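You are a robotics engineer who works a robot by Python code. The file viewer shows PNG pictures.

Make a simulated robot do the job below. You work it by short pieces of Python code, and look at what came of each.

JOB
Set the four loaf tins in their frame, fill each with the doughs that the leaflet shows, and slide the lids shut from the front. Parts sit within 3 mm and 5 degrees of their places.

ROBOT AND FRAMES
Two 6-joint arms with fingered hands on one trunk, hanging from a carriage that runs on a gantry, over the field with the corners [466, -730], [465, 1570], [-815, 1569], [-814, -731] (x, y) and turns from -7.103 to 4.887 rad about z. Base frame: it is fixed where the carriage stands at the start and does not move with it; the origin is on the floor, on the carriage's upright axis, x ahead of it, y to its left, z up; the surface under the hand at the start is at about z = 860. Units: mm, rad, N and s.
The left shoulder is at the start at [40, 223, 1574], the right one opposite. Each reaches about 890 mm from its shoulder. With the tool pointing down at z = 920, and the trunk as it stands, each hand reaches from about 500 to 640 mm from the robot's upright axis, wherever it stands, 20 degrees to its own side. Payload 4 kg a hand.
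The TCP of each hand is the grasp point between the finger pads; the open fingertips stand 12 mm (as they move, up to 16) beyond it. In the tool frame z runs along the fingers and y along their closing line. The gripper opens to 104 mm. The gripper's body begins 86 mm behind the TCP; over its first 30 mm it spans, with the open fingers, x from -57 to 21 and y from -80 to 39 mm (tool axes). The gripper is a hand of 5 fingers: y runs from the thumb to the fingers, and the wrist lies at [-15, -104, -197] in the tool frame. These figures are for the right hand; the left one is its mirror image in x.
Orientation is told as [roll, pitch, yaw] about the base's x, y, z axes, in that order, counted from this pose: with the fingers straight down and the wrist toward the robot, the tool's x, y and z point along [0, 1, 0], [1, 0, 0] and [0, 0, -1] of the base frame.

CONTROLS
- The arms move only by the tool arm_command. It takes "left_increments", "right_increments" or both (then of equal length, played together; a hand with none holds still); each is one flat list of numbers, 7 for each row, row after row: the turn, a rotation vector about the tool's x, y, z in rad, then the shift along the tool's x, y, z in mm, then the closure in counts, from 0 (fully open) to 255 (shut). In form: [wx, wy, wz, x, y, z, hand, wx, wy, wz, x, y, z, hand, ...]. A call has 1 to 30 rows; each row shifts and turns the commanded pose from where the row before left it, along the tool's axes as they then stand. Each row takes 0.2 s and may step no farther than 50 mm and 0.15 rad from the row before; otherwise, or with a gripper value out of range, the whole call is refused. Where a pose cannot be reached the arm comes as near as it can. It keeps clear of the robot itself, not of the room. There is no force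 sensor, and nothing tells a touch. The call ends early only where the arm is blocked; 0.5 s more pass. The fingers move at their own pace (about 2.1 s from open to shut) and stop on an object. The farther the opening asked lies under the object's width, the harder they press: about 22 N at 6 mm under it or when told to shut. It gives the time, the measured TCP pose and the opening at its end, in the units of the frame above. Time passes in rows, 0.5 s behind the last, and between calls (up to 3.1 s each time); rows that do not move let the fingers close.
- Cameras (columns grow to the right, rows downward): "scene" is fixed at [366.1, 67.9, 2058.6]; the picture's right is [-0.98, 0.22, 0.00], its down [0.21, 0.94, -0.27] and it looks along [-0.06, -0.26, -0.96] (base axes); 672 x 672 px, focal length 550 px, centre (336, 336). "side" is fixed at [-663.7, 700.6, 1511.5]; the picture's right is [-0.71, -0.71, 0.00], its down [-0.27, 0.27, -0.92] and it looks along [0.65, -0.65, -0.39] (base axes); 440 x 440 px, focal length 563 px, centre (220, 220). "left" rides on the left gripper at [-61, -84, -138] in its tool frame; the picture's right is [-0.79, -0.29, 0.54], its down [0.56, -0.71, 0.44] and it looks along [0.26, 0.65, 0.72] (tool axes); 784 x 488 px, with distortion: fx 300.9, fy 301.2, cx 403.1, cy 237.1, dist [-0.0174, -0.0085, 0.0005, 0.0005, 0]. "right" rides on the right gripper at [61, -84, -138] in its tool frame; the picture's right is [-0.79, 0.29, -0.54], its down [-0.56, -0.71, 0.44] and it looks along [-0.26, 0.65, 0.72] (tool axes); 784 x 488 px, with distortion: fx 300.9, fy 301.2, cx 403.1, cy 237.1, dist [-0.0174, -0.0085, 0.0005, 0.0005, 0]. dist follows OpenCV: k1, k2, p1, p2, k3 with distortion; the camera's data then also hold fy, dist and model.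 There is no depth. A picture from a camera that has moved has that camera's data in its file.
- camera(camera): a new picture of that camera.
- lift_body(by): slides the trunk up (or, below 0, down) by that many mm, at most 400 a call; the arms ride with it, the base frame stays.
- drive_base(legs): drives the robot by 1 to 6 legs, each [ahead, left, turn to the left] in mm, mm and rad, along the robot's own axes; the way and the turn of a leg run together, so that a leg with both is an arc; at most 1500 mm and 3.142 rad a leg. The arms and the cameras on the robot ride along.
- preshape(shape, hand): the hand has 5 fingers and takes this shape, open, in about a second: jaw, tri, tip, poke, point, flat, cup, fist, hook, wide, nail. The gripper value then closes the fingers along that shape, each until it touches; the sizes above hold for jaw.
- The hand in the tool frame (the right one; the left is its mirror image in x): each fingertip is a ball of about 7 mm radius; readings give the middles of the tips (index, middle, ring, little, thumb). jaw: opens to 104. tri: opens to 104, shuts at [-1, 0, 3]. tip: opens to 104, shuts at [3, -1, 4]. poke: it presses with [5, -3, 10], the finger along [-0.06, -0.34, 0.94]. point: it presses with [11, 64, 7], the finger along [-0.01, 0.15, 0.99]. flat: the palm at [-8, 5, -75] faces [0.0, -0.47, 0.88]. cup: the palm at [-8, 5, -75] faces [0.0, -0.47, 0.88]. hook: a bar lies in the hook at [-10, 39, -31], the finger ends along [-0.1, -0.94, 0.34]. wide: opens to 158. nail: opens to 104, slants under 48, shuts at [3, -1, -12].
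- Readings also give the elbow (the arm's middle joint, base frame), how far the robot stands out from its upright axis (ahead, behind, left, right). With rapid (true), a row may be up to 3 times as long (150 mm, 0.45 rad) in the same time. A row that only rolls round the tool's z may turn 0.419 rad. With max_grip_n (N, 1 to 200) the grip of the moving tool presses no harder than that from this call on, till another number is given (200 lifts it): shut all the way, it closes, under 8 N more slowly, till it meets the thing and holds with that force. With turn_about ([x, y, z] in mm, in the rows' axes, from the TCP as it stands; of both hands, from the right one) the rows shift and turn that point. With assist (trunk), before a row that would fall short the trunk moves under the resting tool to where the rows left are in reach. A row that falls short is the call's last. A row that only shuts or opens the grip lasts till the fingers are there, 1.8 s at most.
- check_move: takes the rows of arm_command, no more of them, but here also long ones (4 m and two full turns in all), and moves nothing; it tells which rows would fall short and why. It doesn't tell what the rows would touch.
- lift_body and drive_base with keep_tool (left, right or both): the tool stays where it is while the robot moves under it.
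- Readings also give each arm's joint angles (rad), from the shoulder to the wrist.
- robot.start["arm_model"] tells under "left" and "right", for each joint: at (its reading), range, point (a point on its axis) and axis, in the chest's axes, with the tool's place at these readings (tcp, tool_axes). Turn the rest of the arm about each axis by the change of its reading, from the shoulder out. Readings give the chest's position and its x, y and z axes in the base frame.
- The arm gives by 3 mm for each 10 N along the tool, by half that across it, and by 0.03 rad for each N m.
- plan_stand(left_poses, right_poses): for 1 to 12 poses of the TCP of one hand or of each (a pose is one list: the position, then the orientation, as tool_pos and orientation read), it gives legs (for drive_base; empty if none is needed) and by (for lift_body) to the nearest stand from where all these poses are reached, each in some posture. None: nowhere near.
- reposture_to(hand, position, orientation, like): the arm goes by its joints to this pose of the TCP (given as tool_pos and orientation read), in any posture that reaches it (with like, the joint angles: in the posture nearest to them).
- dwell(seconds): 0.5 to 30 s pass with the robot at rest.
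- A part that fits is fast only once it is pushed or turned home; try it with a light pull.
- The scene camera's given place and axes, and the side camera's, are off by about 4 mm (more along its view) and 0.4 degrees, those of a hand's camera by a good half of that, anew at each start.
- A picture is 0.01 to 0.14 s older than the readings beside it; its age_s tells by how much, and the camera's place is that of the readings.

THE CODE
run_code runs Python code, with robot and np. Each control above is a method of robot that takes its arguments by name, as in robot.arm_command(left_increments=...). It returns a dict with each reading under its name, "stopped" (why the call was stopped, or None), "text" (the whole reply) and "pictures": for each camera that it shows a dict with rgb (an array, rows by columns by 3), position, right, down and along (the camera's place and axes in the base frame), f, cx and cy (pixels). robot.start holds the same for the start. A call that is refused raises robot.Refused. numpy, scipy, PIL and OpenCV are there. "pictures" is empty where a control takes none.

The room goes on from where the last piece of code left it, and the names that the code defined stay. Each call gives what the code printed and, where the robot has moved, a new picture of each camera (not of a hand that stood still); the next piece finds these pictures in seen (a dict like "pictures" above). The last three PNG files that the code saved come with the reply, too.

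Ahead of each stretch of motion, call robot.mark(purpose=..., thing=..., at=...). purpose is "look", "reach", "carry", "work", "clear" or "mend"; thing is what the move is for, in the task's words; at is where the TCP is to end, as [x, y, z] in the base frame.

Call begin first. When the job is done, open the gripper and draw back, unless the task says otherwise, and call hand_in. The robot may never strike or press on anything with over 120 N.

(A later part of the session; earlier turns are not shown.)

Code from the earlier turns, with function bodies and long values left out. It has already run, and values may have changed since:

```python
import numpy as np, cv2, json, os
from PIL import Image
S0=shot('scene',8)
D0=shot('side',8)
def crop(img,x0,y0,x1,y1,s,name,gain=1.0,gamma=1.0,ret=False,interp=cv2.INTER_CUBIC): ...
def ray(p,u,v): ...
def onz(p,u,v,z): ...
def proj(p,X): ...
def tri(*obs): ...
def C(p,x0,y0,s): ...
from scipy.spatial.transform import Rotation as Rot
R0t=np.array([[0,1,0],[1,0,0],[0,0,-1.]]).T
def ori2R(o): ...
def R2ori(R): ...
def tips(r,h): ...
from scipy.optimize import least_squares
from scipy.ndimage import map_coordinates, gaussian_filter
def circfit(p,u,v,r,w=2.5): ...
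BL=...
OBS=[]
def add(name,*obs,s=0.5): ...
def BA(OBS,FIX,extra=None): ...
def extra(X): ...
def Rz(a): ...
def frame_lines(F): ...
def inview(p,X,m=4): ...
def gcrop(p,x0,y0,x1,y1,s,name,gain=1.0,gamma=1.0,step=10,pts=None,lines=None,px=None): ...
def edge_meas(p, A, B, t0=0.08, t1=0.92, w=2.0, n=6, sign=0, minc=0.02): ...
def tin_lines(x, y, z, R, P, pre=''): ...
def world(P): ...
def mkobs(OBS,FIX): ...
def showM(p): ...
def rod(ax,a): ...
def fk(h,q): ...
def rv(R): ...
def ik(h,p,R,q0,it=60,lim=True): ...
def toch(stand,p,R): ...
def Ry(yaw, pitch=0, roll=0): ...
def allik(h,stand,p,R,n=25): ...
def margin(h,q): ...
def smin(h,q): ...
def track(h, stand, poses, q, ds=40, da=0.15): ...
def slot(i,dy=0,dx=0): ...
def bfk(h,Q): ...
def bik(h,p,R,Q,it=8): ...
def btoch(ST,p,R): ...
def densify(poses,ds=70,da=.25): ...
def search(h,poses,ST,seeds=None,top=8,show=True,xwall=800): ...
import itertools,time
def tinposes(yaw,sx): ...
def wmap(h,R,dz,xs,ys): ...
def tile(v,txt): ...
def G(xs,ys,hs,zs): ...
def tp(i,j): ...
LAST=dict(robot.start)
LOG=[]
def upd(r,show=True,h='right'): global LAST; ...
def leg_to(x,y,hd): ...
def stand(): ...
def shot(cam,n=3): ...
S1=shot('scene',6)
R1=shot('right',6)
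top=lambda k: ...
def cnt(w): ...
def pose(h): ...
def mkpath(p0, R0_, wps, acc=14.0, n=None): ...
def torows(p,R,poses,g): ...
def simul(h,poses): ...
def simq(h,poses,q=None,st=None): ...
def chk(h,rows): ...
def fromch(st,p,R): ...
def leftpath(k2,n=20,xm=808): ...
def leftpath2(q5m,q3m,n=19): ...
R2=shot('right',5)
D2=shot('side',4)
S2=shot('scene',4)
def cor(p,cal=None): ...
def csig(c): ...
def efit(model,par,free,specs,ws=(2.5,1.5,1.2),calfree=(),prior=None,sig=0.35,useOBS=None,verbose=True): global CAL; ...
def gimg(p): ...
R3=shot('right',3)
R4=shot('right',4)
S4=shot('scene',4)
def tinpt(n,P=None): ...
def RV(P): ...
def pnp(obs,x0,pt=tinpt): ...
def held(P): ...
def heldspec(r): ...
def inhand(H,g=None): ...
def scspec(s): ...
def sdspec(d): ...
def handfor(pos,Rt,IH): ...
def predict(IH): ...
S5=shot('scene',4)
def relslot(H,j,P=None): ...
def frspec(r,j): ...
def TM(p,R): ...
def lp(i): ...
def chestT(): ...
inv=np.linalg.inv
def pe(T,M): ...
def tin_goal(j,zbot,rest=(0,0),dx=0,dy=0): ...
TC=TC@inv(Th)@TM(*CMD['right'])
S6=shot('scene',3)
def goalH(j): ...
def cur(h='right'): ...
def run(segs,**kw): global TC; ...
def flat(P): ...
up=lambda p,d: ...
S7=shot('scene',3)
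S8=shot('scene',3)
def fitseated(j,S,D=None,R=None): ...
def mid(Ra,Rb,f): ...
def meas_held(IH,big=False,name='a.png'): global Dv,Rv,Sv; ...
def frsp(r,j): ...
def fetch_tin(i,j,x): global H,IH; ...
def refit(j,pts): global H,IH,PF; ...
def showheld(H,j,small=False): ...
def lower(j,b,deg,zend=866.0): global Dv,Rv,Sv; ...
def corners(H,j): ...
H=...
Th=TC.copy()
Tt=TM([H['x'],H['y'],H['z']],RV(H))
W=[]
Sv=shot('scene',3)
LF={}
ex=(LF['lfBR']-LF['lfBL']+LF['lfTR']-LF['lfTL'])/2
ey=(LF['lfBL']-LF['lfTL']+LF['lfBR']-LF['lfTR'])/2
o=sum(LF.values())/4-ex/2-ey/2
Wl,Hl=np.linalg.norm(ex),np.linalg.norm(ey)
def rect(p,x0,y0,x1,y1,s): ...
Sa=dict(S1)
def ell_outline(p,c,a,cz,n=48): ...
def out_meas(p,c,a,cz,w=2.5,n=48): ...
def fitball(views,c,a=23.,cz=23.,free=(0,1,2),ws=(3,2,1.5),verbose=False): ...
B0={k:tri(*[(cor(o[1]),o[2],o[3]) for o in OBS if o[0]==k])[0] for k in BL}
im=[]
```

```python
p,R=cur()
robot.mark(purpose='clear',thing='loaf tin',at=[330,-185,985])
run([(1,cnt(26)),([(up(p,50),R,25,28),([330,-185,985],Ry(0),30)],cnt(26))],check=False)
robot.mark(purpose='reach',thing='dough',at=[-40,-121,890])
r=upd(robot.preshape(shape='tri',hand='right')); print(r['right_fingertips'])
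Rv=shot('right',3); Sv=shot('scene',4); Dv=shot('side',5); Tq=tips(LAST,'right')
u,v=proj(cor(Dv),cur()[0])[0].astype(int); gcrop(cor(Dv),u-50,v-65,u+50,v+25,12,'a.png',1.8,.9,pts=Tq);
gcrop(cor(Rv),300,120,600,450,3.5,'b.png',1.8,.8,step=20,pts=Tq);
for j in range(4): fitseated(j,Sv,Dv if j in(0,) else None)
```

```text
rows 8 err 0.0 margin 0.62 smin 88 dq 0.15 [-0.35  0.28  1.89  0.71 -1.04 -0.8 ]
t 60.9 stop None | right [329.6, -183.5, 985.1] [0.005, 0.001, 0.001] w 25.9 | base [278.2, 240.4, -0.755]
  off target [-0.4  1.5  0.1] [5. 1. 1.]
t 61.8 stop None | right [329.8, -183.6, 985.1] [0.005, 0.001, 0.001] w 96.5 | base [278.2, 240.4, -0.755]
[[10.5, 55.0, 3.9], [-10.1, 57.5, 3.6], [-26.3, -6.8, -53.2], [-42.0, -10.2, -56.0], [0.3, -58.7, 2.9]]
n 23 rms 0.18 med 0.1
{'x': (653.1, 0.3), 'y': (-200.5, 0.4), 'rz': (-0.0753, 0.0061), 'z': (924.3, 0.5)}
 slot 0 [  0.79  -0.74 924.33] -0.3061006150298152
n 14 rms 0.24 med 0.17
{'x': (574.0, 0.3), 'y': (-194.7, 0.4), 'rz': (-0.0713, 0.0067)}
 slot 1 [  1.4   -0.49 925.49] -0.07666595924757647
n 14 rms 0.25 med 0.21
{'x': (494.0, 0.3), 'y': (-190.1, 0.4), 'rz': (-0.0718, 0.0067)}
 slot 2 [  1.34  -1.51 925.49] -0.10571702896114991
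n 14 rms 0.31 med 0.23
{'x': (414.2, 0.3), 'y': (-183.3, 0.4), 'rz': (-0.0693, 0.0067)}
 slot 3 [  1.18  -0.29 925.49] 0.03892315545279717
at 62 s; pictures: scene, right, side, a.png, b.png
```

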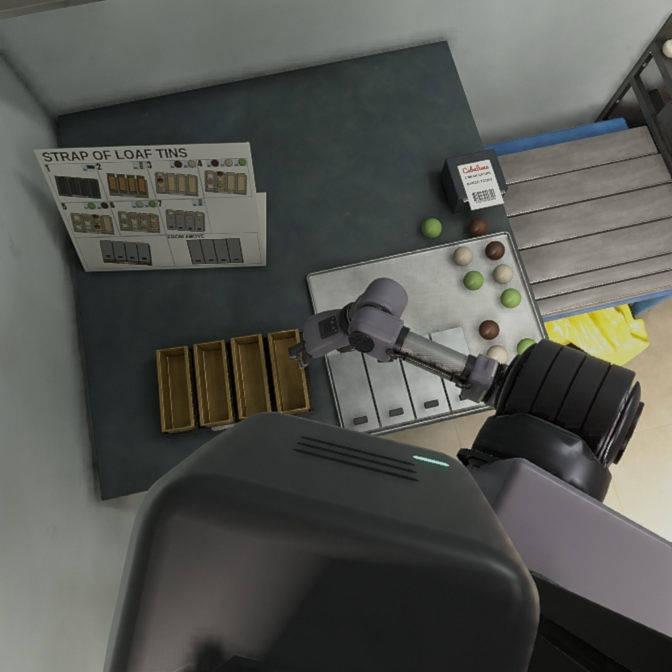

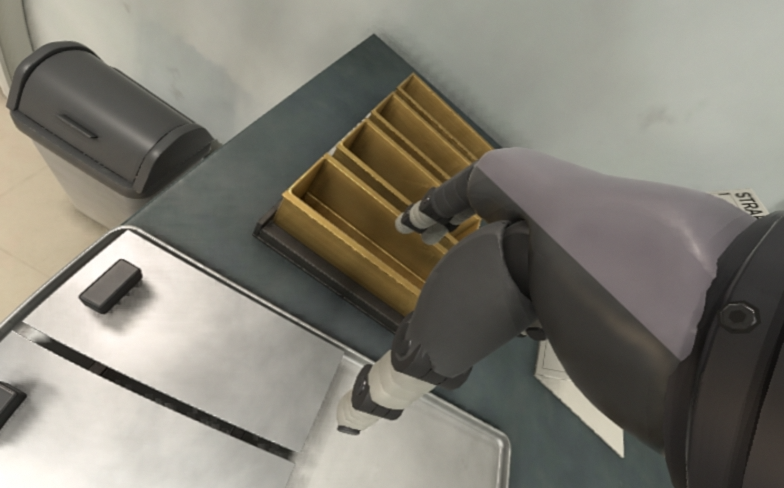

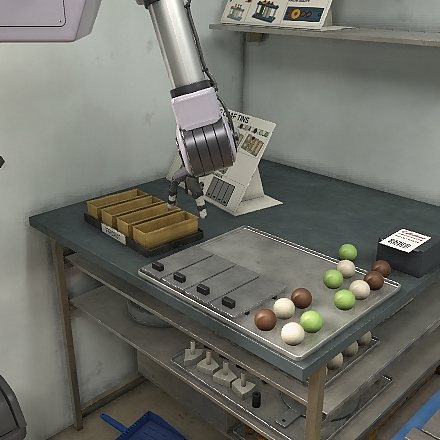

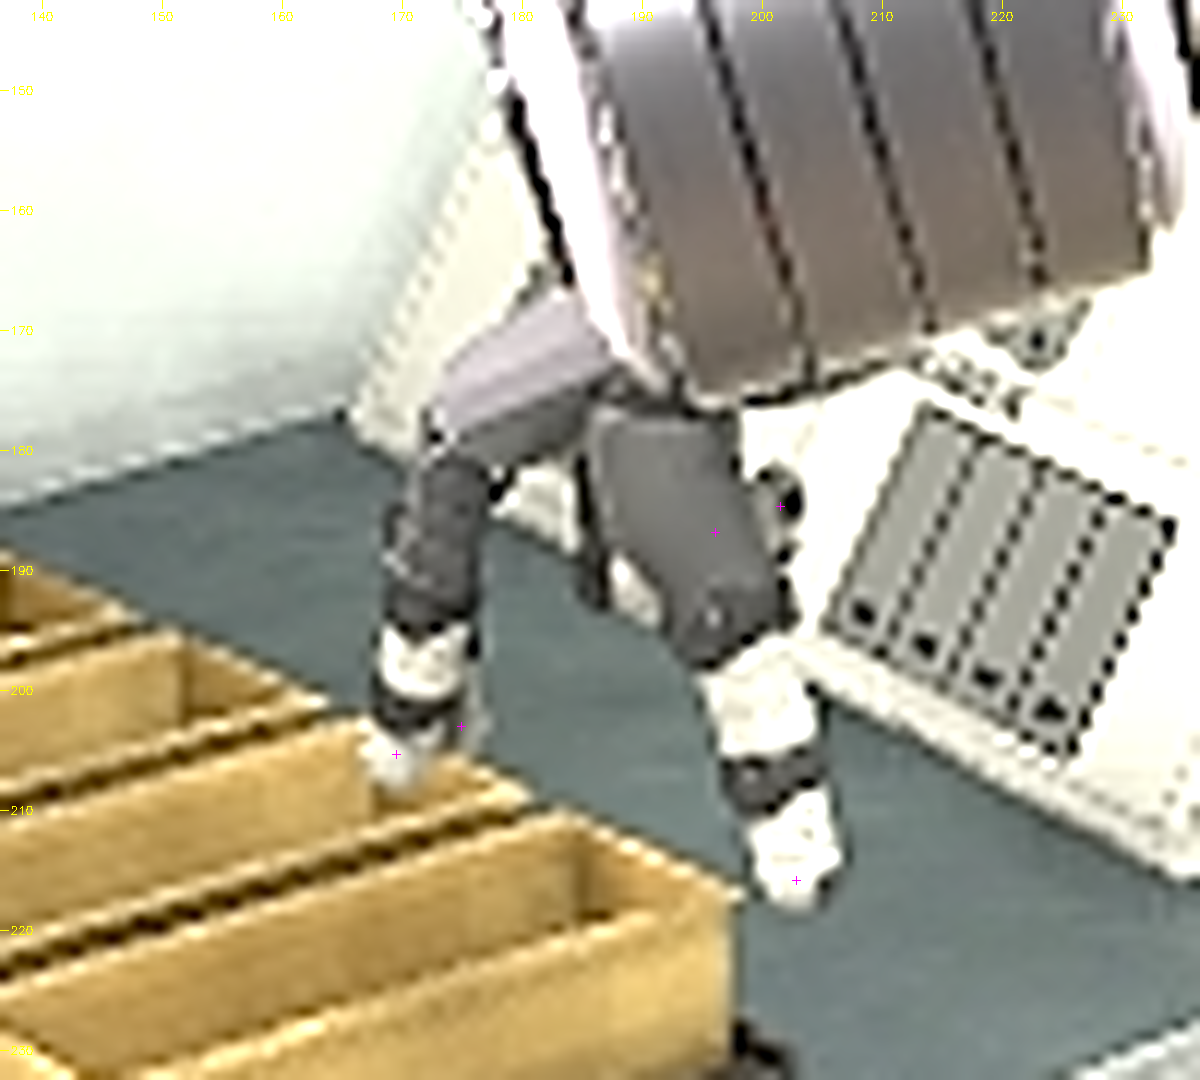

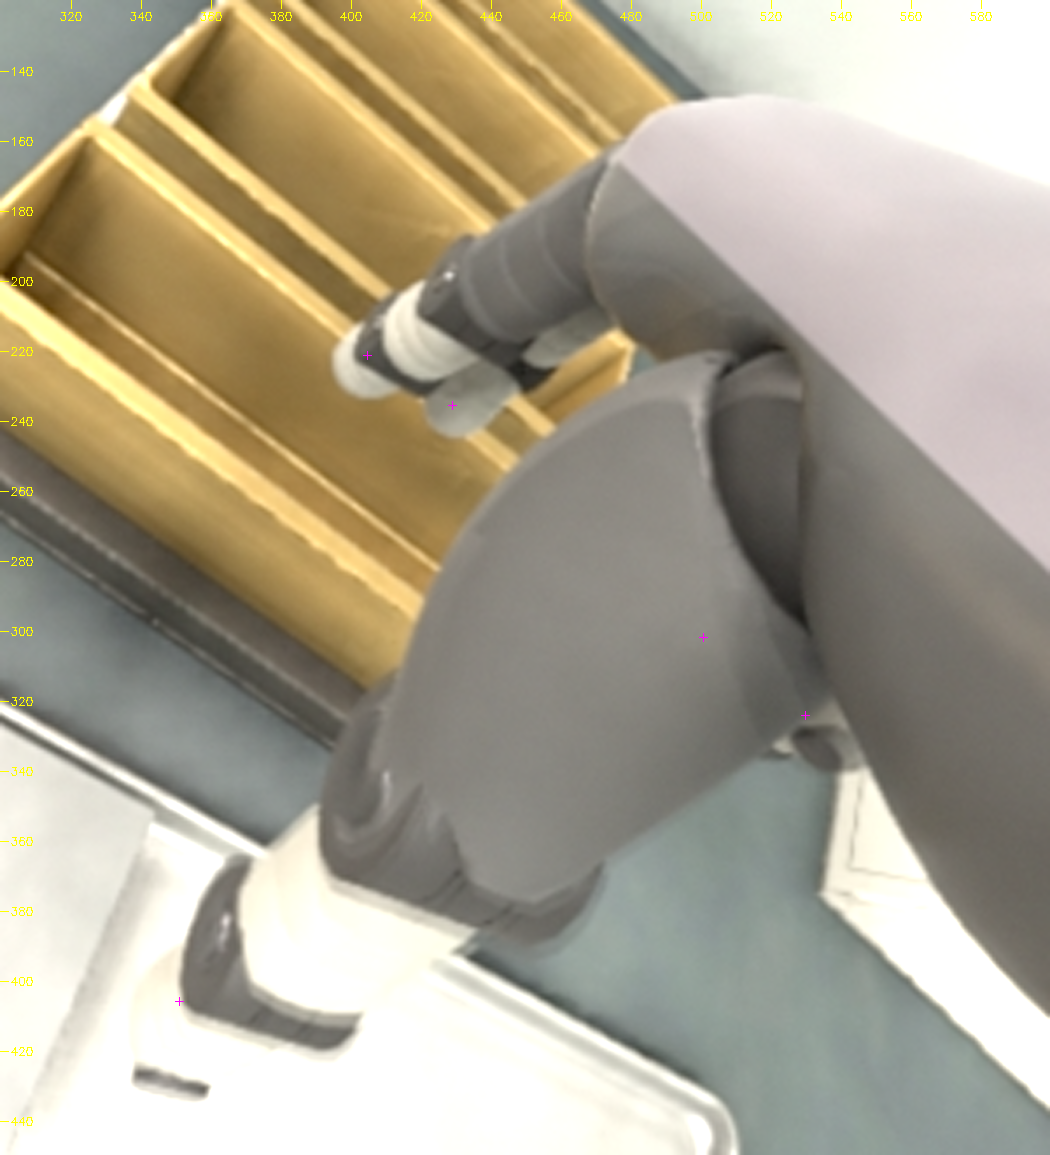

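```python
def onplane(p,u,v,g,x):
    o_,d=ray(cor(p),u,v); o_=g[1].T@(o_-g[0]); d=g[1].T@d; return (o_+d*(x-o_[0])/d[0])
g=pose('right'); u,v=proj(cor(Dv),cur()[0])[0].astype(int); cc=C(Dv,u-50,v-65,12)
for n,uv,x in [('ring PIP',(603,575),-28),('ring low',(605,612),-28),('ring mid',(635,590),-27),('ring mid low',(650,622),-27),('idx PIP',(428,605),12),('idx DIP',(415,705),11),('idx MCP',(460,440),13),('th IP',(770,783),0),('th MCP',(730,610),0),('th base',(660,430),0)]:
    print(n,onplane(*cc(*uv),g,x))
g2=(np.array(LOG[1]['right_tool_pos']),ori2R(LOG[1]['right_orientation'])); cc=C(D2,260,170,10)
for n,uv,x in [('idx tip',(442,735),8),('idx DIP',(412,678),9),('idx PIP',(395,580),11),('idx MCP',(435,420),13),('th tip',(603,780),0),('th IP',(637,728),0),('th MCP',(680,590),0),('th base',(640,430),0)]:
    print('w26',n,onplane(*cc(*uv),g2,x))
```

```text
ring PIP [-28.    30.32 -33.7 ]
ring low [-28.    29.89 -25.37]
ring mid [-27.    19.08 -33.42]
ring mid low [-27.    14.49 -27.36]
idx PIP [ 12.    41.25 -34.18]
idx DIP [11.   47.65 -9.56]
idx MCP [ 13.    28.33 -74.26]
th IP [  0.   -50.92 -16.26]
th MCP [  0.   -39.44 -50.97]
th base [  0.   -19.07 -84.73]
w26 idx tip [ 8.   19.08  2.14]
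w26 idx DIP [  9.    28.04 -10.12]
w26 idx PIP [ 11.    33.26 -34.47]
w26 idx MCP [ 13.    23.31 -78.58]
w26 th tip [ -0.   -21.48   2.83]
w26 th IP [  0.   -29.61 -13.27]
w26 th MCP [  0.   -38.09 -50.78]
w26 th base [  0.   -23.99 -86.01]
at 62 s; pictures: none, as the robot has not moved
```

```python
DO={}
for k in BL: DO[k]=fitball([Sa if k in('G0','B0','W1','B1','G1','W2','G2','B2') and False else S0,D0,Dv],B0[k],22.8,22.6)[:3]; print(k,DO[k],end='; ')
def tr(*o): X,e=tri(*[(cor(p),u,v) for p,u,v in o]); return X,e
print()
gcrop(S0,470,215,580,410,6,'a.png',1.0); gcrop(Dv,220,240,440,370,6,'b.png',1.0); gcrop(Rv,0,200,380,488,3.6,'c.png',.9,step=20);
RL1=Rv; DL1=Dv; SL1=Sv
```

```text
G0 [  17.01 -449.43  878.57]; B0 [ -90.21 -426.81  878.59]; W1 [ -33.08 -362.72  882.01]; B1 [-109.85 -360.2   882.  ]; G1 [ -39.83 -299.81  881.61]; W2 [-109.75 -300.15  882.02]; G2 [-109.78 -239.99  881.37]; B2 [ -39.7  -179.77  881.73]; G3 [-109.74 -119.62  881.57]; W3 [ -39.18 -120.89  880.93]; B3 [-39.55 -59.87 881.61]; W4 [-109.59  -59.96  881.68];
at 62 s; pictures: a.png, b.png, c.png
```

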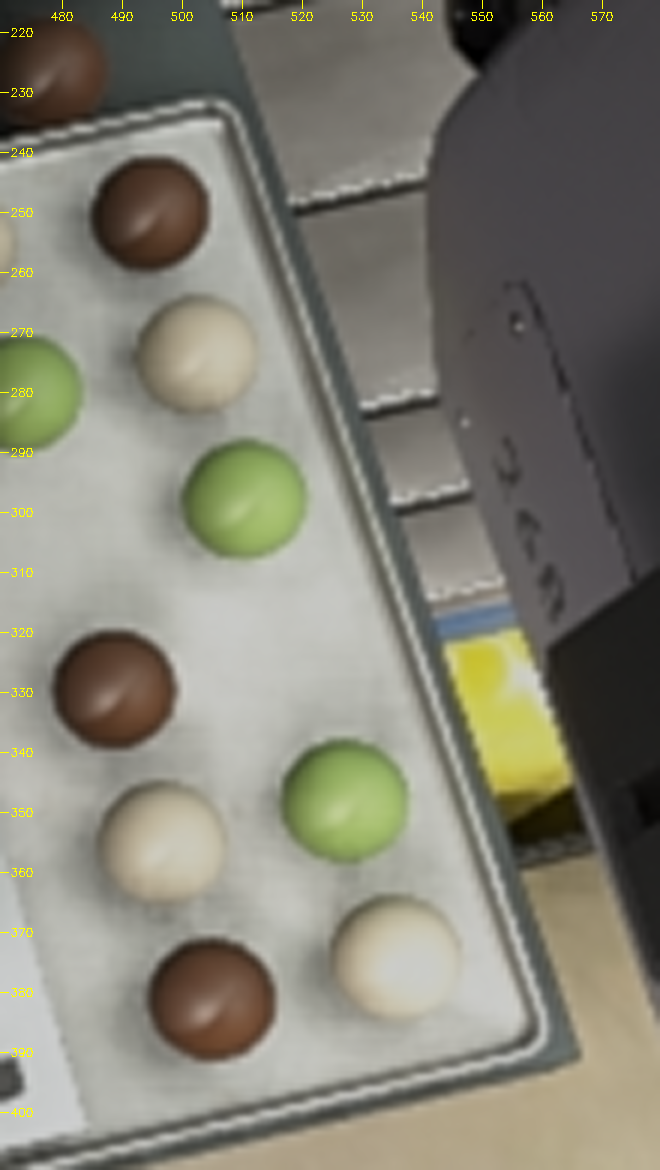

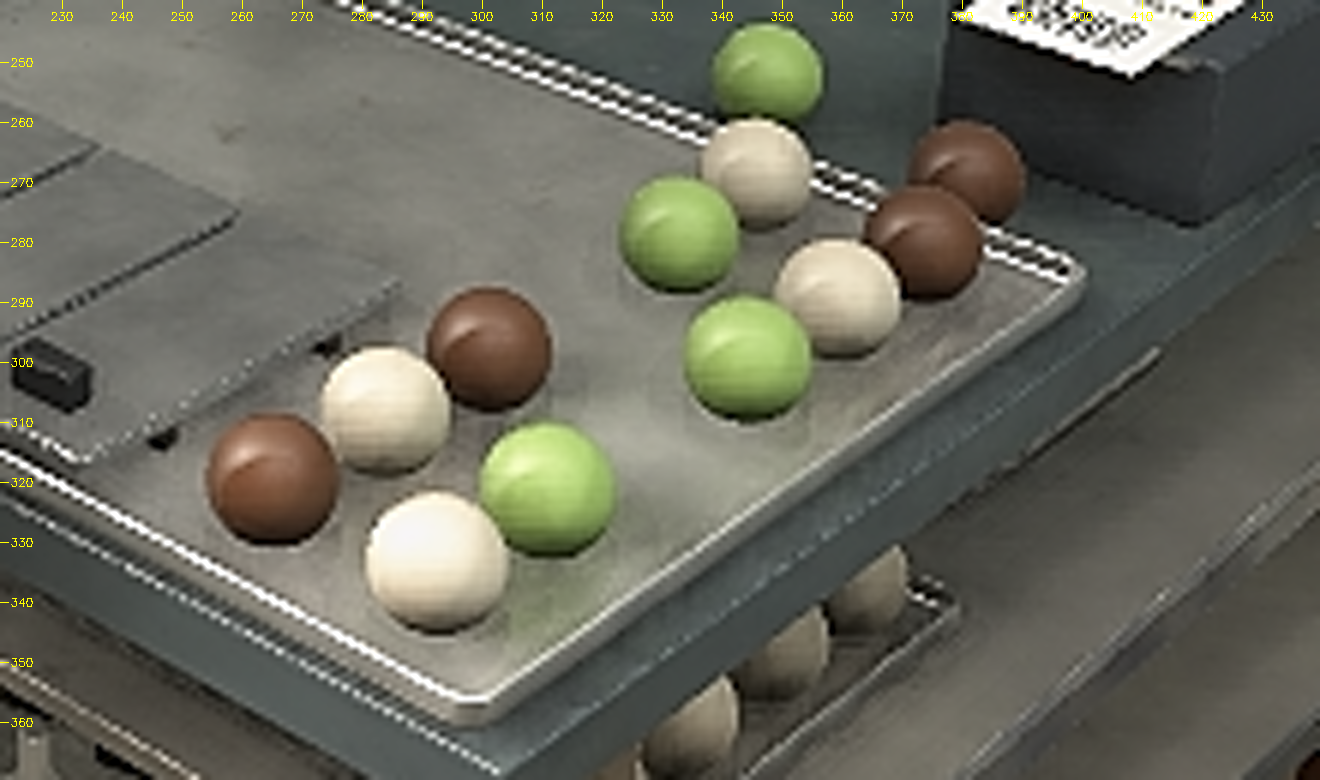

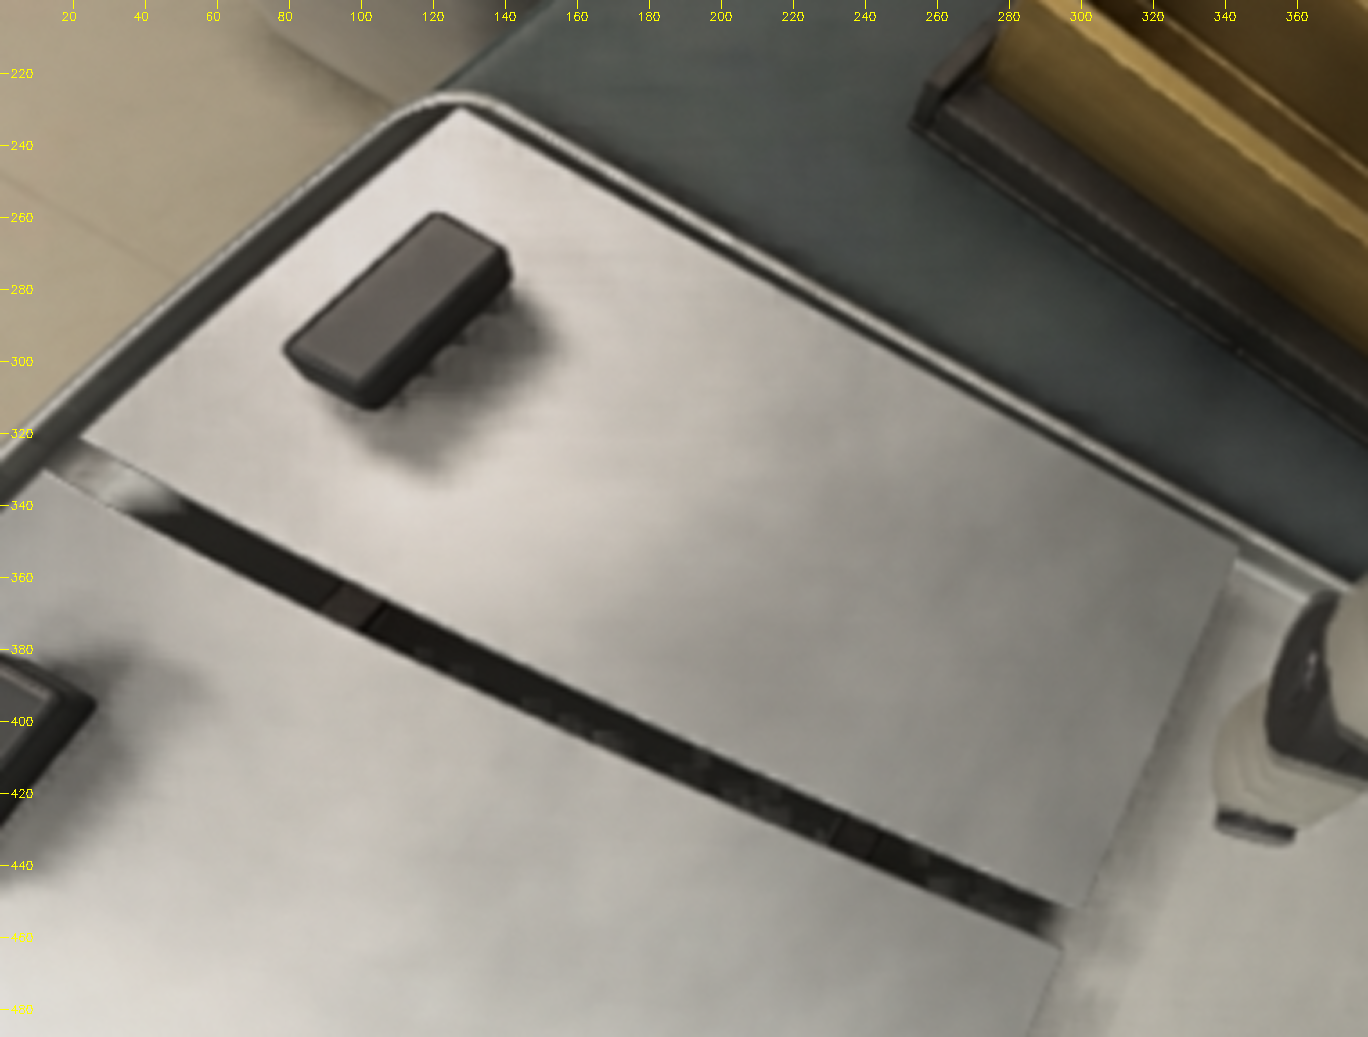

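```python
a_=C(S0,470,215,6); b_=C(DL1,220,240,6)
print('tray FR',tr(a_(535,1045),b_(475,705)),'BR',tr(a_(228,107),b_(1082,268)),'table',tr(a_(581,1055),b_(503,773)))
print('box',tr((S0,443,160),(DL1,379,238)),onz(cor(DL1),418.5,277.5,862),onz(cor(DL1),376,263,862),tr((S0,468,209),(DL1,378.5,243)))
def handsph(a):
    f=(a-19.4)/35.6; g=(a-21)/37.7; xi=8+2.5*f; xm=-9.5-.5*f
    ch=[[(xi,a,3.6,7),(xi+1,28+20*f,-10,8.3),(11.5,33+8*f,-34.5,9.5),(13,25,-76,11)],
        [(xm,a,3.8,7),(xm,30+21*f,-9.5,8.3),(-9.5,42+12*f,-34,9.5),(-9,32,-75,11)],
        [(0,-a,3.2,7.2),(0,-29.6-21.3*g,-13.5-2.5*g,10),(0,-38-1.5*g,-51,13),(0,-22,-86,18)],
        [(-26.3,-6.8,-53,7),(-27,3,-37,8.3),(-28,28,-34,9),(-30,30,-75,11)],[(-42,-10,-56,7),(-45,0,-44,8),(-48,20,-43,9),(-50,24,-80,11)],
        [(61,-84,-138,24),(20,-84,-150,15)],[(-15,-60,-135,36),(-15,-104,-197,55)],[(-15,10,-92,28),(-15,-60,-135,36)]]
    out=[];nm=[]
    for n,c in zip(['idx','mid','th','ring','lit','cam','wrist','palm'],ch):
        c=np.array(c,float)
        for i in range(len(c)-1):
            for t in np.linspace(0,1,5): out.append(c[i]+(c[i+1]-c[i])*t); nm.append(n+str(round(i+t,2)))
    return np.array(out),nm
def sdbox(P,c,h):
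    q=np.abs(P-c)-h; return np.linalg.norm(np.maximum(q,0),axis=1)+np.minimum(q.max(1),0)
def Rg(yaw,th,rho=0): return Rz(yaw)@R0t@Rot.from_rotvec([0,-np.radians(rho),0]).as_matrix()@Rot.from_rotvec([-np.radians(th),0,0]).as_matrix()
RB=22.8
def gripgeo(d):
    af=np.sqrt(29.**2-81-d*d); at=np.sqrt(29.**2-d*d); return (af+at)/2,np.array([-.3,(at-af)/2,3.5+d])
def tin_clear(c,R,d,a,balls):
    # tin frame: x across, y along, z=0 at the rim
    _,ob=gripgeo(d); p=np.array(c)-R@ob; S,nm=handsph(a); P=p+S[:,:3]@R.T; r=S[:,3]; o={}
    o['side']=np.min([np.minimum(sdbox(P,[s*27+k*80,0,-29],[1,86.5,29]),sdbox(P,[s*30+k*80,0,-1],[3,86.5,1])) for s in(1,-1) for k in(-1,0,1)],0)-r
    o['end']=np.min([sdbox(P,[k*80,s*85.5,-29],[28,1,29]) for s in(1,-1) for k in(-1,0,1)],0)-r
    o['floor']=P[:,2]+56-r
    if balls: o['ball']=np.min([np.linalg.norm(P-[0,y,-39.5],axis=1) for y in balls],0)-RB-r
    return {k:(round(float(v.min()),1),nm[v.argmin()]) for k,v in o.items()}
for th,d,rho,drop in [(33,10.5,0,6),(33,10.5,8,3),(33,10.5,11,1),(30,9,8,4),(36,12,8,2),(28,8,8,6),(30,9,12,2)]:
    a,_=gripgeo(d); R=Rg(-np.pi/2,th,rho); print(th,d,rho,drop,round(a,1),tin_clear([0,-55.5,-39.5+drop],R,d,a+2.5,[56]),'pickfloor',tin_clear([0,0,-39.5],R,d,a+3,[])['floor'])
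for th,d,rho,drop,yw in [(0,10,0,4,0),(0,8,0,6,0),(0,8,8,4,0),(-5,8,8,6,0),(0,5,0,10,0),(0,5,8,8,0),(0,8,8,4,8),(0,8,8,4,-8)]:
    a,_=gripgeo(d); R=Rg(-np.pi/2+np.radians(yw),th,rho); print('mid',th,d,rho,drop,yw,round(a,1),tin_clear([0,0,-39.5+drop],R,d,a+2,[56,-56]))
```

```text
tray FR (array([-154.67,  -19.44,  870.12]), [1.9, 1.9]) BR (array([-156.61, -399.07,  874.65]), [0.3, 0.3]) table (array([-173.58,  -11.86,  859.33]), [0.6, 0.6])
box (array([ -26.36, -574.37,  908.02]), [29.1, 29.1]) [-162.09 -482.88  862.  ] [ -50.43 -478.01  862.  ] (array([ -62.63, -453.62,  929.67]), [0.5, 0.5])
33 10.5 0 6 26.3 {'side': (2.2, 'ring1.0'), 'end': (4.1, 'mid0.0'), 'floor': (8.3, 'th0.0'), 'ball': (22.6, 'th2.0')} pickfloor (2.0, 'th0.0')
33 10.5 8 3 26.3 {'side': (2.2, 'idx1.25'), 'end': (4.1, 'mid0.0'), 'floor': (5.3, 'th0.0'), 'ball': (20.7, 'th2.0')} pickfloor (2.0, 'th0.0')
33 10.5 11 1 26.3 {'side': (-0.8, 'idx1.25'), 'end': (4.1, 'mid0.0'), 'floor': (3.3, 'th0.0'), 'ball': (19.4, 'th2.0')} pickfloor (2.1, 'th0.0')
30 9 8 4 26.8 {'side': (2.1, 'idx1.25'), 'end': (1.4, 'mid0.75'), 'floor': (6.3, 'th0.0'), 'ball': (24.7, 'th2.0')} pickfloor (2.1, 'th0.0')
36 12 8 2 25.6 {'side': (2.3, 'idx1.25'), 'end': (6.8, 'mid0.0'), 'floor': (4.3, 'th0.0'), 'ball': (16.6, 'th2.0')} pickfloor (2.0, 'th0.0')
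28 8 8 6 27.1 {'side': (2.5, 'idx1.25'), 'end': (-0.4, 'mid0.75'), 'floor': (8.4, 'th0.0'), 'ball': (28.2, 'th2.0')} pickfloor (2.2, 'th0.0')
30 9 12 2 26.8 {'side': (-1.4, 'idx1.25'), 'end': (1.3, 'mid1.0'), 'floor': (4.4, 'th0.0'), 'ball': (23.4, 'th2.0')} pickfloor (2.2, 'th0.0')
mid 0 10 0 4 0 26.5 {'side': (3.0, 'ring2.0'), 'end': (32.5, 'mid2.0'), 'floor': (23.2, 'mid0.0'), 'ball': (0.4, 'th0.0')}
mid 0 8 0 6 0 27.1 {'side': (3.0, 'ring2.0'), 'end': (32.2, 'mid2.0'), 'floor': (23.2, 'mid0.0'), 'ball': (-0.2, 'th0.0')}
mid 0 8 8 4 0 27.1 {'side': (0.3, 'idx1.75'), 'end': (31.9, 'mid2.0'), 'floor': (20.1, 'idx0.0'), 'ball': (-1.1, 'th0.0')}
mid -5 8 8 6 0 27.1 {'side': (0.5, 'idx1.75'), 'end': (27.7, 'mid2.0'), 'floor': (19.6, 'idx0.0'), 'ball': (0.3, 'mid0.5')}
mid 0 5 0 10 0 27.8 {'side': (4.0, 'ring2.0'), 'end': (32.3, 'mid2.0'), 'floor': (24.2, 'mid0.0'), 'ball': (-0.3, 'th0.0')}
mid 0 5 8 8 0 27.8 {'side': (1.0, 'idx1.75'), 'end': (31.9, 'mid2.0'), 'floor': (21.1, 'idx0.0'), 'ball': (-1.3, 'th0.0')}
mid 0 8 8 4 8 27.1 {'side': (-4.0, 'idx1.75'), 'end': (32.0, 'mid2.0'), 'floor': (20.1, 'idx0.0'), 'ball': (-1.0, 'th0.0')}
mid 0 8 8 4 -8 27.1 {'side': (4.5, 'ring2.0'), 'end': (32.7, 'mid2.0'), 'floor': (20.1, 'idx0.0'), 'ball': (-0.7, 'idx0.0')}
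at 62 s; pictures: none, as the robot has not moved
```

```python
def env_clear(k,R,d,a,left,lift=0):
    _,ob=gripgeo(d); p=DO[k]-R@ob+[0,0,lift]; S,nm=handsph(a); P=p+S[:,:3]@R.T; r=S[:,3]; o={}
    others=[DO[j] for j in left if j!=k]
    if others: o['ball']=np.min([np.linalg.norm(P-c,axis=1) for c in others],0)-RB-r
    o['rim']=np.min([sdbox(P,c,h) for c,h in [([-155,-209,868],[2.5,192,6]),([88,-18.5,868],[245,2.5,6]),([88,-399,868],[245,2.5,6])]],0)-r
    o['lid']=np.minimum(sdbox(P,[170,-114,872],[155,90,7]),sdbox(P,[53,-48,886],[16,8,10]))-r
    o['box']=np.minimum(sdbox(P,[-105,-550,895],[58,72,33]),sdbox(P,[-105,-510,930],[48,60,3]))-r
    m=min(o,key=lambda q:o[q].min()); return float(o[m].min()),m,nm[o[m].argmin()]
TH,DD,RHO=32,10,5
yy=np.arange(-150,151,15); print('     ',yy)
for k in DO: print(k,'E',np.array([min(20,env_clear(k,Rg(np.radians(y),TH,RHO),DD,30,DO)[0]) for y in yy]).round().astype(int))
for k in DO: print(k,'M',np.array([min(20,env_clear(k,Rg(np.radians(y),0,0),8,32,DO)[0]) for y in yy]).round().astype(int))
xs=np.arange(-300,851,50); ys=np.arange(-900,301,50); yaws=[-130,-94,-50,0,45,86,120]
t=time.time(); Bm={(th,dz,yw):wmap('right',Rg(np.radians(yw),th,5 if th else 0),dz,xs,ys) for th,dz in [(32,682),(32,605),(0,640)] for yw in yaws}
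for sg,n in((1,'a.png'),(-1,'b.png')):
    Image.fromarray(np.vstack([np.hstack([tile(Bm[th,dz,yw][sg],'q5%+d t%d dz%d y%d'%(sg,th,dz,yw)) for yw in yaws]) for th,dz in [(32,682),(32,605),(0,640)]])).save(n)
```

```text
[-150 -135 -120 -105  -90  -75  -60  -45  -30  -15    0   15   30   45   60   75   90  105  120  135  150]
G0 E [ 18   9   3   0   0   0   3   8   9   6  -9 -10 -12  -4  -1   1   4  20  20  20  20]
B0 E [ -4  -7  -9  -7  -6 -13 -10  -7  -7 -10 -10 -11 -15 -17 -20 -26 -29 -28 -22 -12   2]
W1 E [ 20  18   6  -5 -14 -14  -5   7  10  -1  -6  -1   7   1  -3  -4  -5  -4  -3   1   7]
B1 E [  9   6  -1 -12 -18 -13  -2   7   3   0  -1   0   2   3  -1  -4  -4  -9  -6   2   8]
G1 E [ 20  19  17  17  19  19  14   6   6  -5 -11  -7   3   5   6  -5 -15 -15  -6   7  18]
W2 E [  3  11  -1 -11 -18 -13  -2   7   3   0  -1   0   2   6  -1 -12 -18 -13  -2   4   6]
G2 E [  9   5  11  15  18  16  14   7   2   0  -1   0   2   6  -1 -12 -19 -14  -3   6   6]
B2 E [  7  10  -2 -12 -18 -13  -3   6   7  16  20  19   9   6  11  15  17  16  16  16   8]
G3 E [  5   5  -1 -12 -18 -14  -3   7   2   0  -1   0   2   6  13  15  18  16  14   6   6]
W3 E [  6  12   0 -11 -18 -14  -2   6   5  -5 -11  -6   5   9  -2 -13 -20 -14  -3   9   7]
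B3 E [  7   4   0  -2  -3  -2   0   4   6  -5 -11  -7   4   5   0 -10 -17 -13  -2  10   8]
W4 E [  4   4   0  -2  -3  -2   0   4   2   0  -1   0   2   6  -1 -12 -18 -14  -2   7   6]
G0 M [15 16 15 14 10 14 16 20 20 20 20 20 20 16 13 13 14 13 13 16 20]
B0 M [ -8  -9  -9  -9  -9  -9  -9  -9  -9 -10 -10 -10  -8 -13 -13 -13 -13 -13 -13 -13  -9]
W1 M [12 10  9  6  2  2  7 10 12 16 14 16 17 12  6  2  3  2  2  6 13]
B1 M [12 11  7  1 -1  1  6 10 13 13 12 12 14  6  1 -1  1 -2  0  6 12]
G1 M [ 9 12  5  2  3  1  2  6 13 10  8  9 15 20 13  6  2  2  6 13 10]
W2 M [12  6  1 -1 -1 -2  0  6 10  8  9  7  9  6  1 -1 -1 -1  1  6 12]
G2 M [12  6  1 -1  1 -2  0  6 14 12 11 12 14 15  7  1 -2  0  6 14 12]
B2 M [20 14  6  0 -2  0  6 14 18 18 19 17 13  5  0 -2  0 -3  0  5 13]
G3 M [12 14  6  1 -2  0  6 14 10  9 10  8 10  6  0 -2  0 -2  0  6 12]
W3 M [10  5 -1 -3 -1 -3 -1  5 13 10  8 10 15  7  1 -1 -3 -1  1  7 10]
B3 M [ 9  7  2  0  2 -1  1  7 14 10  8 10 15 12  8  2  0  2  7 11 10]
W4 M [12  6  0 -2  0 -2  0  6 10  8  9  7  9 12  6  1 -2  0  6 11 12]
at 62 s; pictures: a.png, b.png
```

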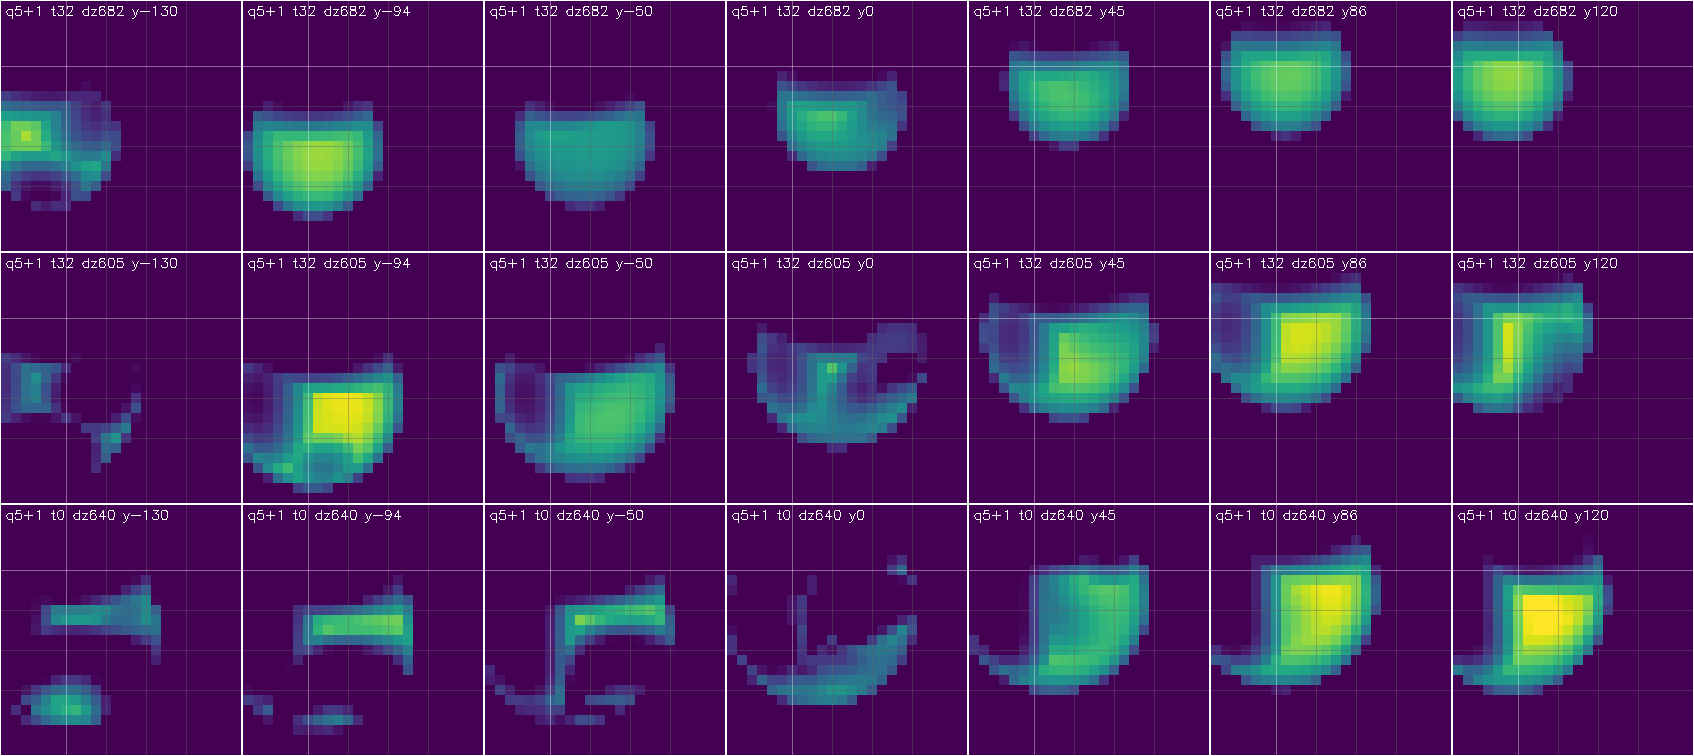

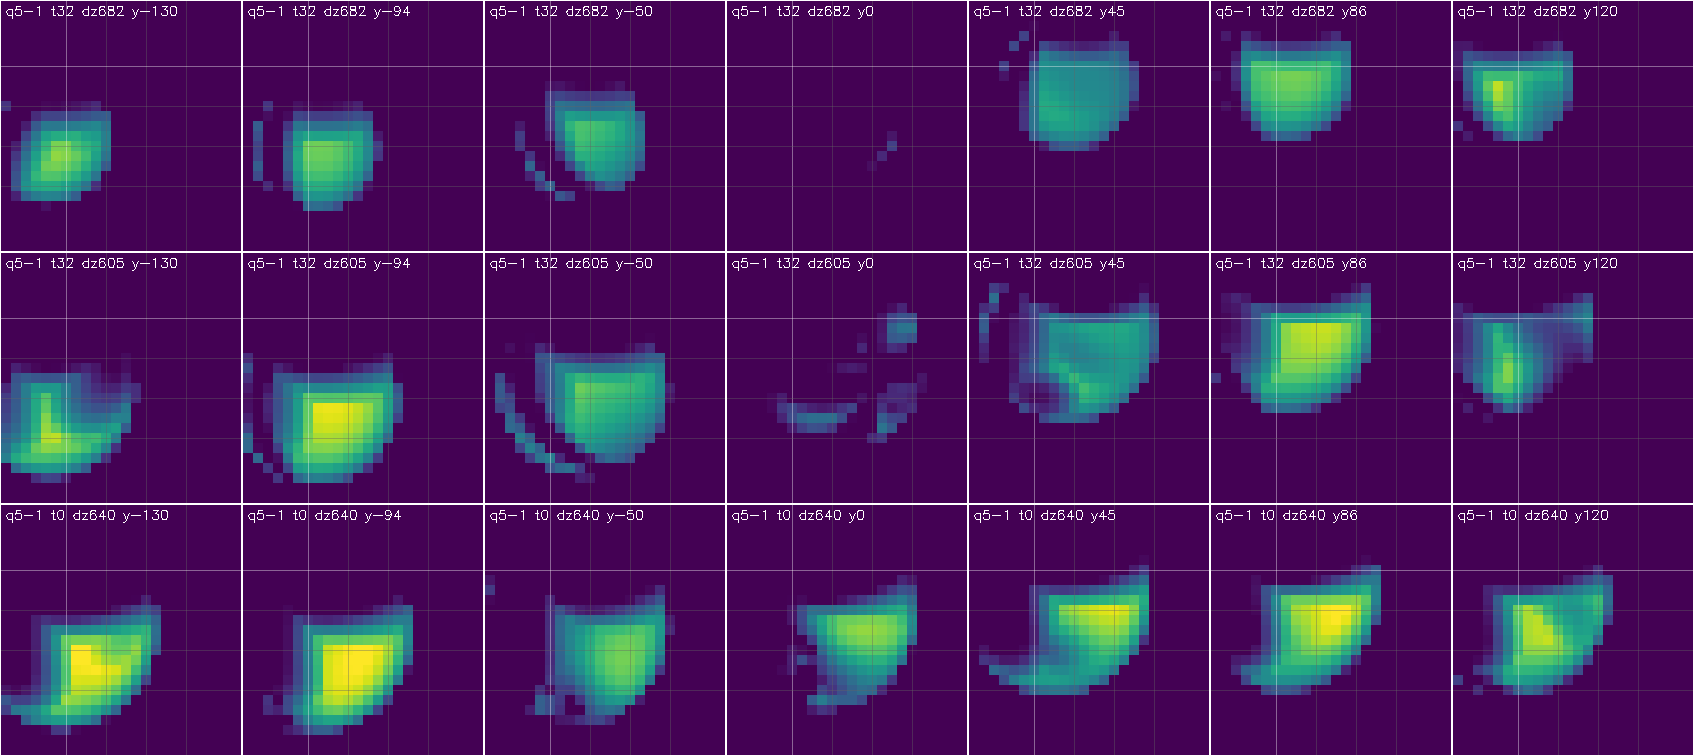

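```python
gcrop(SL1,425,140,525,250,10,'a.png',1.6,.8); gcrop(DL1,360,215,440,290,13,'b.png',1.6,.8);
```

```text
at 62 s; pictures: a.png, b.png
```

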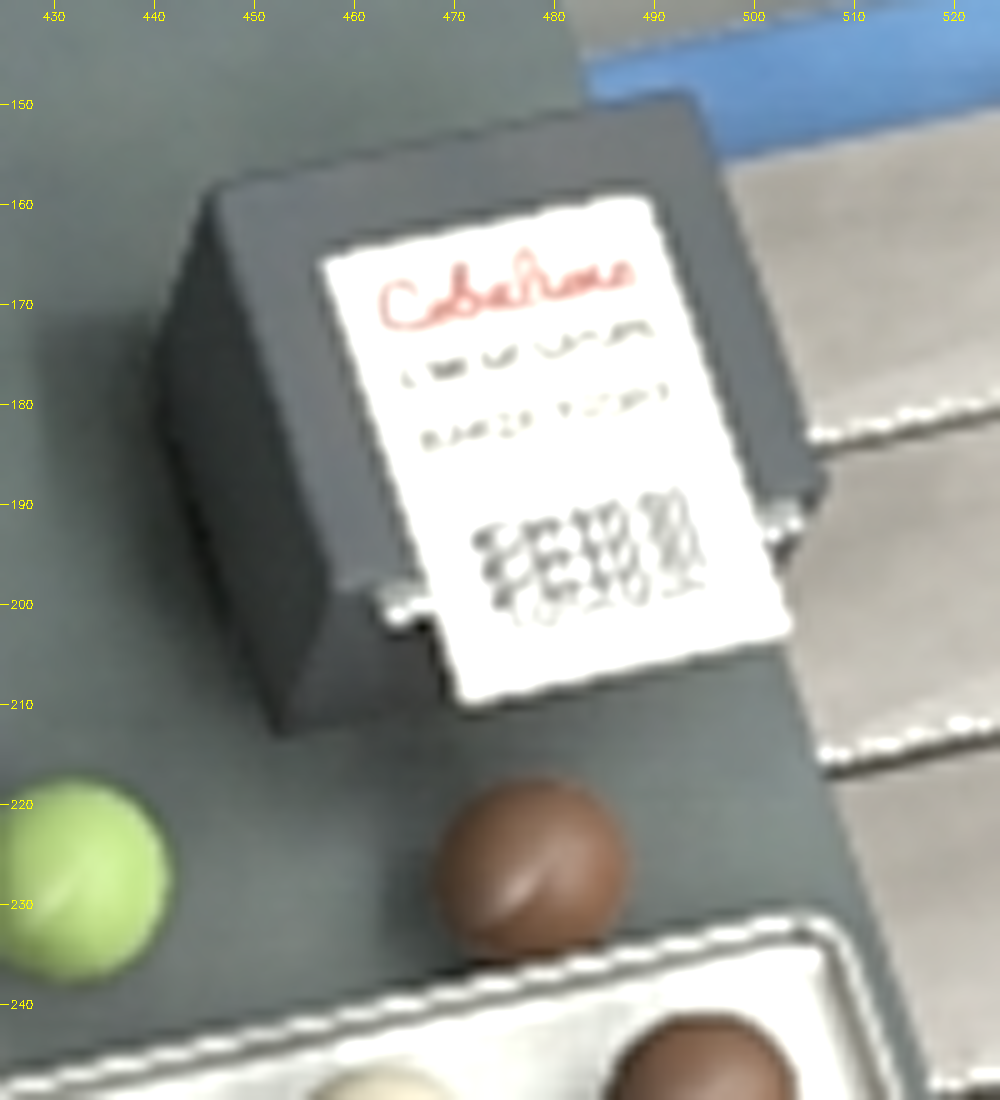

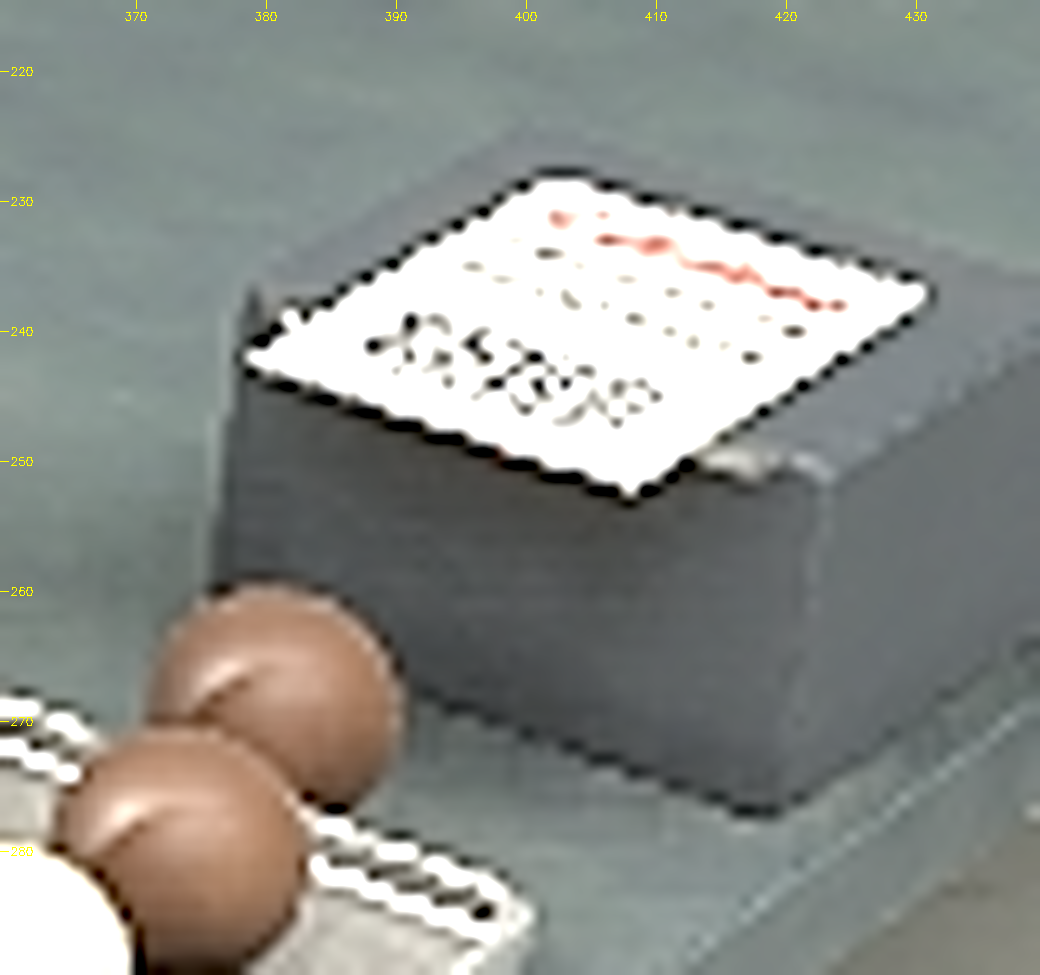

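```python
a_=C(SL1,425,140,10); b_=C(DL1,360,215,13)
for n,p1,p2 in [('paper FL',(462,708),(240,357)),('paper FR',(795,632),(632,497)),('paper BR',(648,195),(935,290)),('box FLtop',(335,588),(250,285)),('box FRtop',(828,482),(828,475)),('bar R',(805,530),(755,475))]: print(n,tr(a_(*p1),b_(*p2)))
def env_clear(k,R,d,a,left,lift=0,full=False):
    _,ob=gripgeo(d); p=DO[k]-R@ob+[0,0,lift]; S,nm=handsph(a); P=p+S[:,:3]@R.T; r=S[:,3]; o={}
    others=[DO[j] for j in left if j!=k]
    if others: o['ball']=np.min([np.linalg.norm(P-c,axis=1) for c in others],0)-RB-r
    o['rim']=np.min([sdbox(P,c,h) for c,h in [([-156,-209,868],[2.5,192,5.5]),([88,-19,868],[245,2.5,5.5]),([88,-399,868],[245,2.5,5.5])]],0)-r
    o['lid']=np.minimum(sdbox(P,[170,-114,872],[155,90,7]),sdbox(P,[53,-48,886],[16,8,10]))-r
    o['box']=np.minimum(sdbox(P,[-105,-533,895],[60,56,33]),sdbox(P,[-102,-510,929],[39,56,1.5]))-r
    if full: return {q:(round(float(v.min()),1),nm[v.argmin()]) for q,v in o.items()}
    m=min(o,key=lambda q:o[q].min()); return float(o[m].min()),m,nm[o[m].argmin()]
yy=np.arange(-180,181,15); print('           ',yy)
left=[k for k in DO if k not in('W1','B1')]
for th,rho,d in [(32,5,10),(32,0,12),(0,0,8),(10,0,8),(20,0,8),(-10,0,8),(0,15,8),(0,-15,8),(0,25,8),(0,-25,8)]:
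    print((th,rho,d),np.array([min(20,env_clear('B0',Rg(np.radians(y),th,rho),d,31,left)[0]) for y in yy]).round().astype(int))
print(env_clear('B0',Rg(-np.pi/2,32,5),10,30,left,full=True))
```

```text
paper FL (array([ -65.19, -445.92,  935.88]), [0.3, 0.3])
paper FR (array([-144.23, -446.97,  934.59]), [0.6, 0.6])
paper BR (array([-144.63, -561.65,  937.79]), [0.4, 0.4])
box FLtop (array([ -46.61, -482.72,  932.8 ]), [0.0, 0.0])
box FRtop (array([-163.87, -482.41,  933.44]), [0.4, 0.4])
bar R (array([-154.93, -471.78,  933.92]), [0.2, 0.2])
            [-180 -165 -150 -135 -120 -105  -90  -75  -60  -45  -30  -15    0   15   30   45   60   75   90  105  120  135  150  165  180]
(32, 5, 10) [  2   1  -2  -8  -9  -6  -5  -6 -10  -8  -3  -8  -8  -9  -9 -13 -20 -27 -29 -29 -23 -14   2   4   2]
(32, 0, 12) [  7   5  -1  -6  -9  -5  -4  -5  -8  -6  -6  -9  -9 -10 -10 -13 -22 -27 -27 -27 -22 -10   7   9   7]
(0, 0, 8) [  6  -2  -7  -7  -7  -7  -7  -7  -7  -7  -7  -7  -8  -6  -5 -11 -11 -11 -11 -11 -11 -11  -2   7   6]
(10, 0, 8) [  6  -1  -6  -9 -10 -10  -9  -9 -10 -10 -10 -10 -10  -8  -9 -10 -10 -10 -10 -10 -10  -6   2  11   6]
(20, 0, 8) [  6   2  -1  -4  -5  -6  -9  -9  -9  -8  -9  -9  -9  -8 -11 -11 -13 -17 -17 -17 -13  -4   8  11   6]
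(-10, 0, 8) [  5  -5 -11 -11 -11 -11 -12 -12 -11 -11 -11 -10  -9  -6  -4  -5 -10 -13 -13 -13 -10  -5   1   4   5]
(0, 15, 8) [ -9 -10 -10 -10 -10 -10 -10 -10 -10 -10  -8  -3   3   4   3  -2 -11 -13 -13 -13 -13 -13 -13  -5  -9]
(0, -15, 8) [ 10   9   1  -6  -8 -10 -10 -10 -10 -15 -18 -18 -18 -14 -13 -13 -13 -13 -13 -13  -9   1   3   5  10]
(0, 25, 8) [ -7  -7  -7  -7  -7  -7  -8  -8  -8  -5   0   5   9   3   1   1  -7 -12 -12 -12 -12 -12 -12  -8  -7]
(0, -25, 8) [  9  12   7   0  -7  -8  -8 -10 -14 -22 -26 -28 -25 -21 -17 -12 -12 -12 -12  -8   0   1   1   3   9]
{'ball': (33.4, 'wrist0.0'), 'rim': (-6.0, 'th0.0'), 'lid': (87.1, 'cam0.0'), 'box': (2.5, 'mid1.25')}
at 62 s; pictures: none, as the robot has not moved
```

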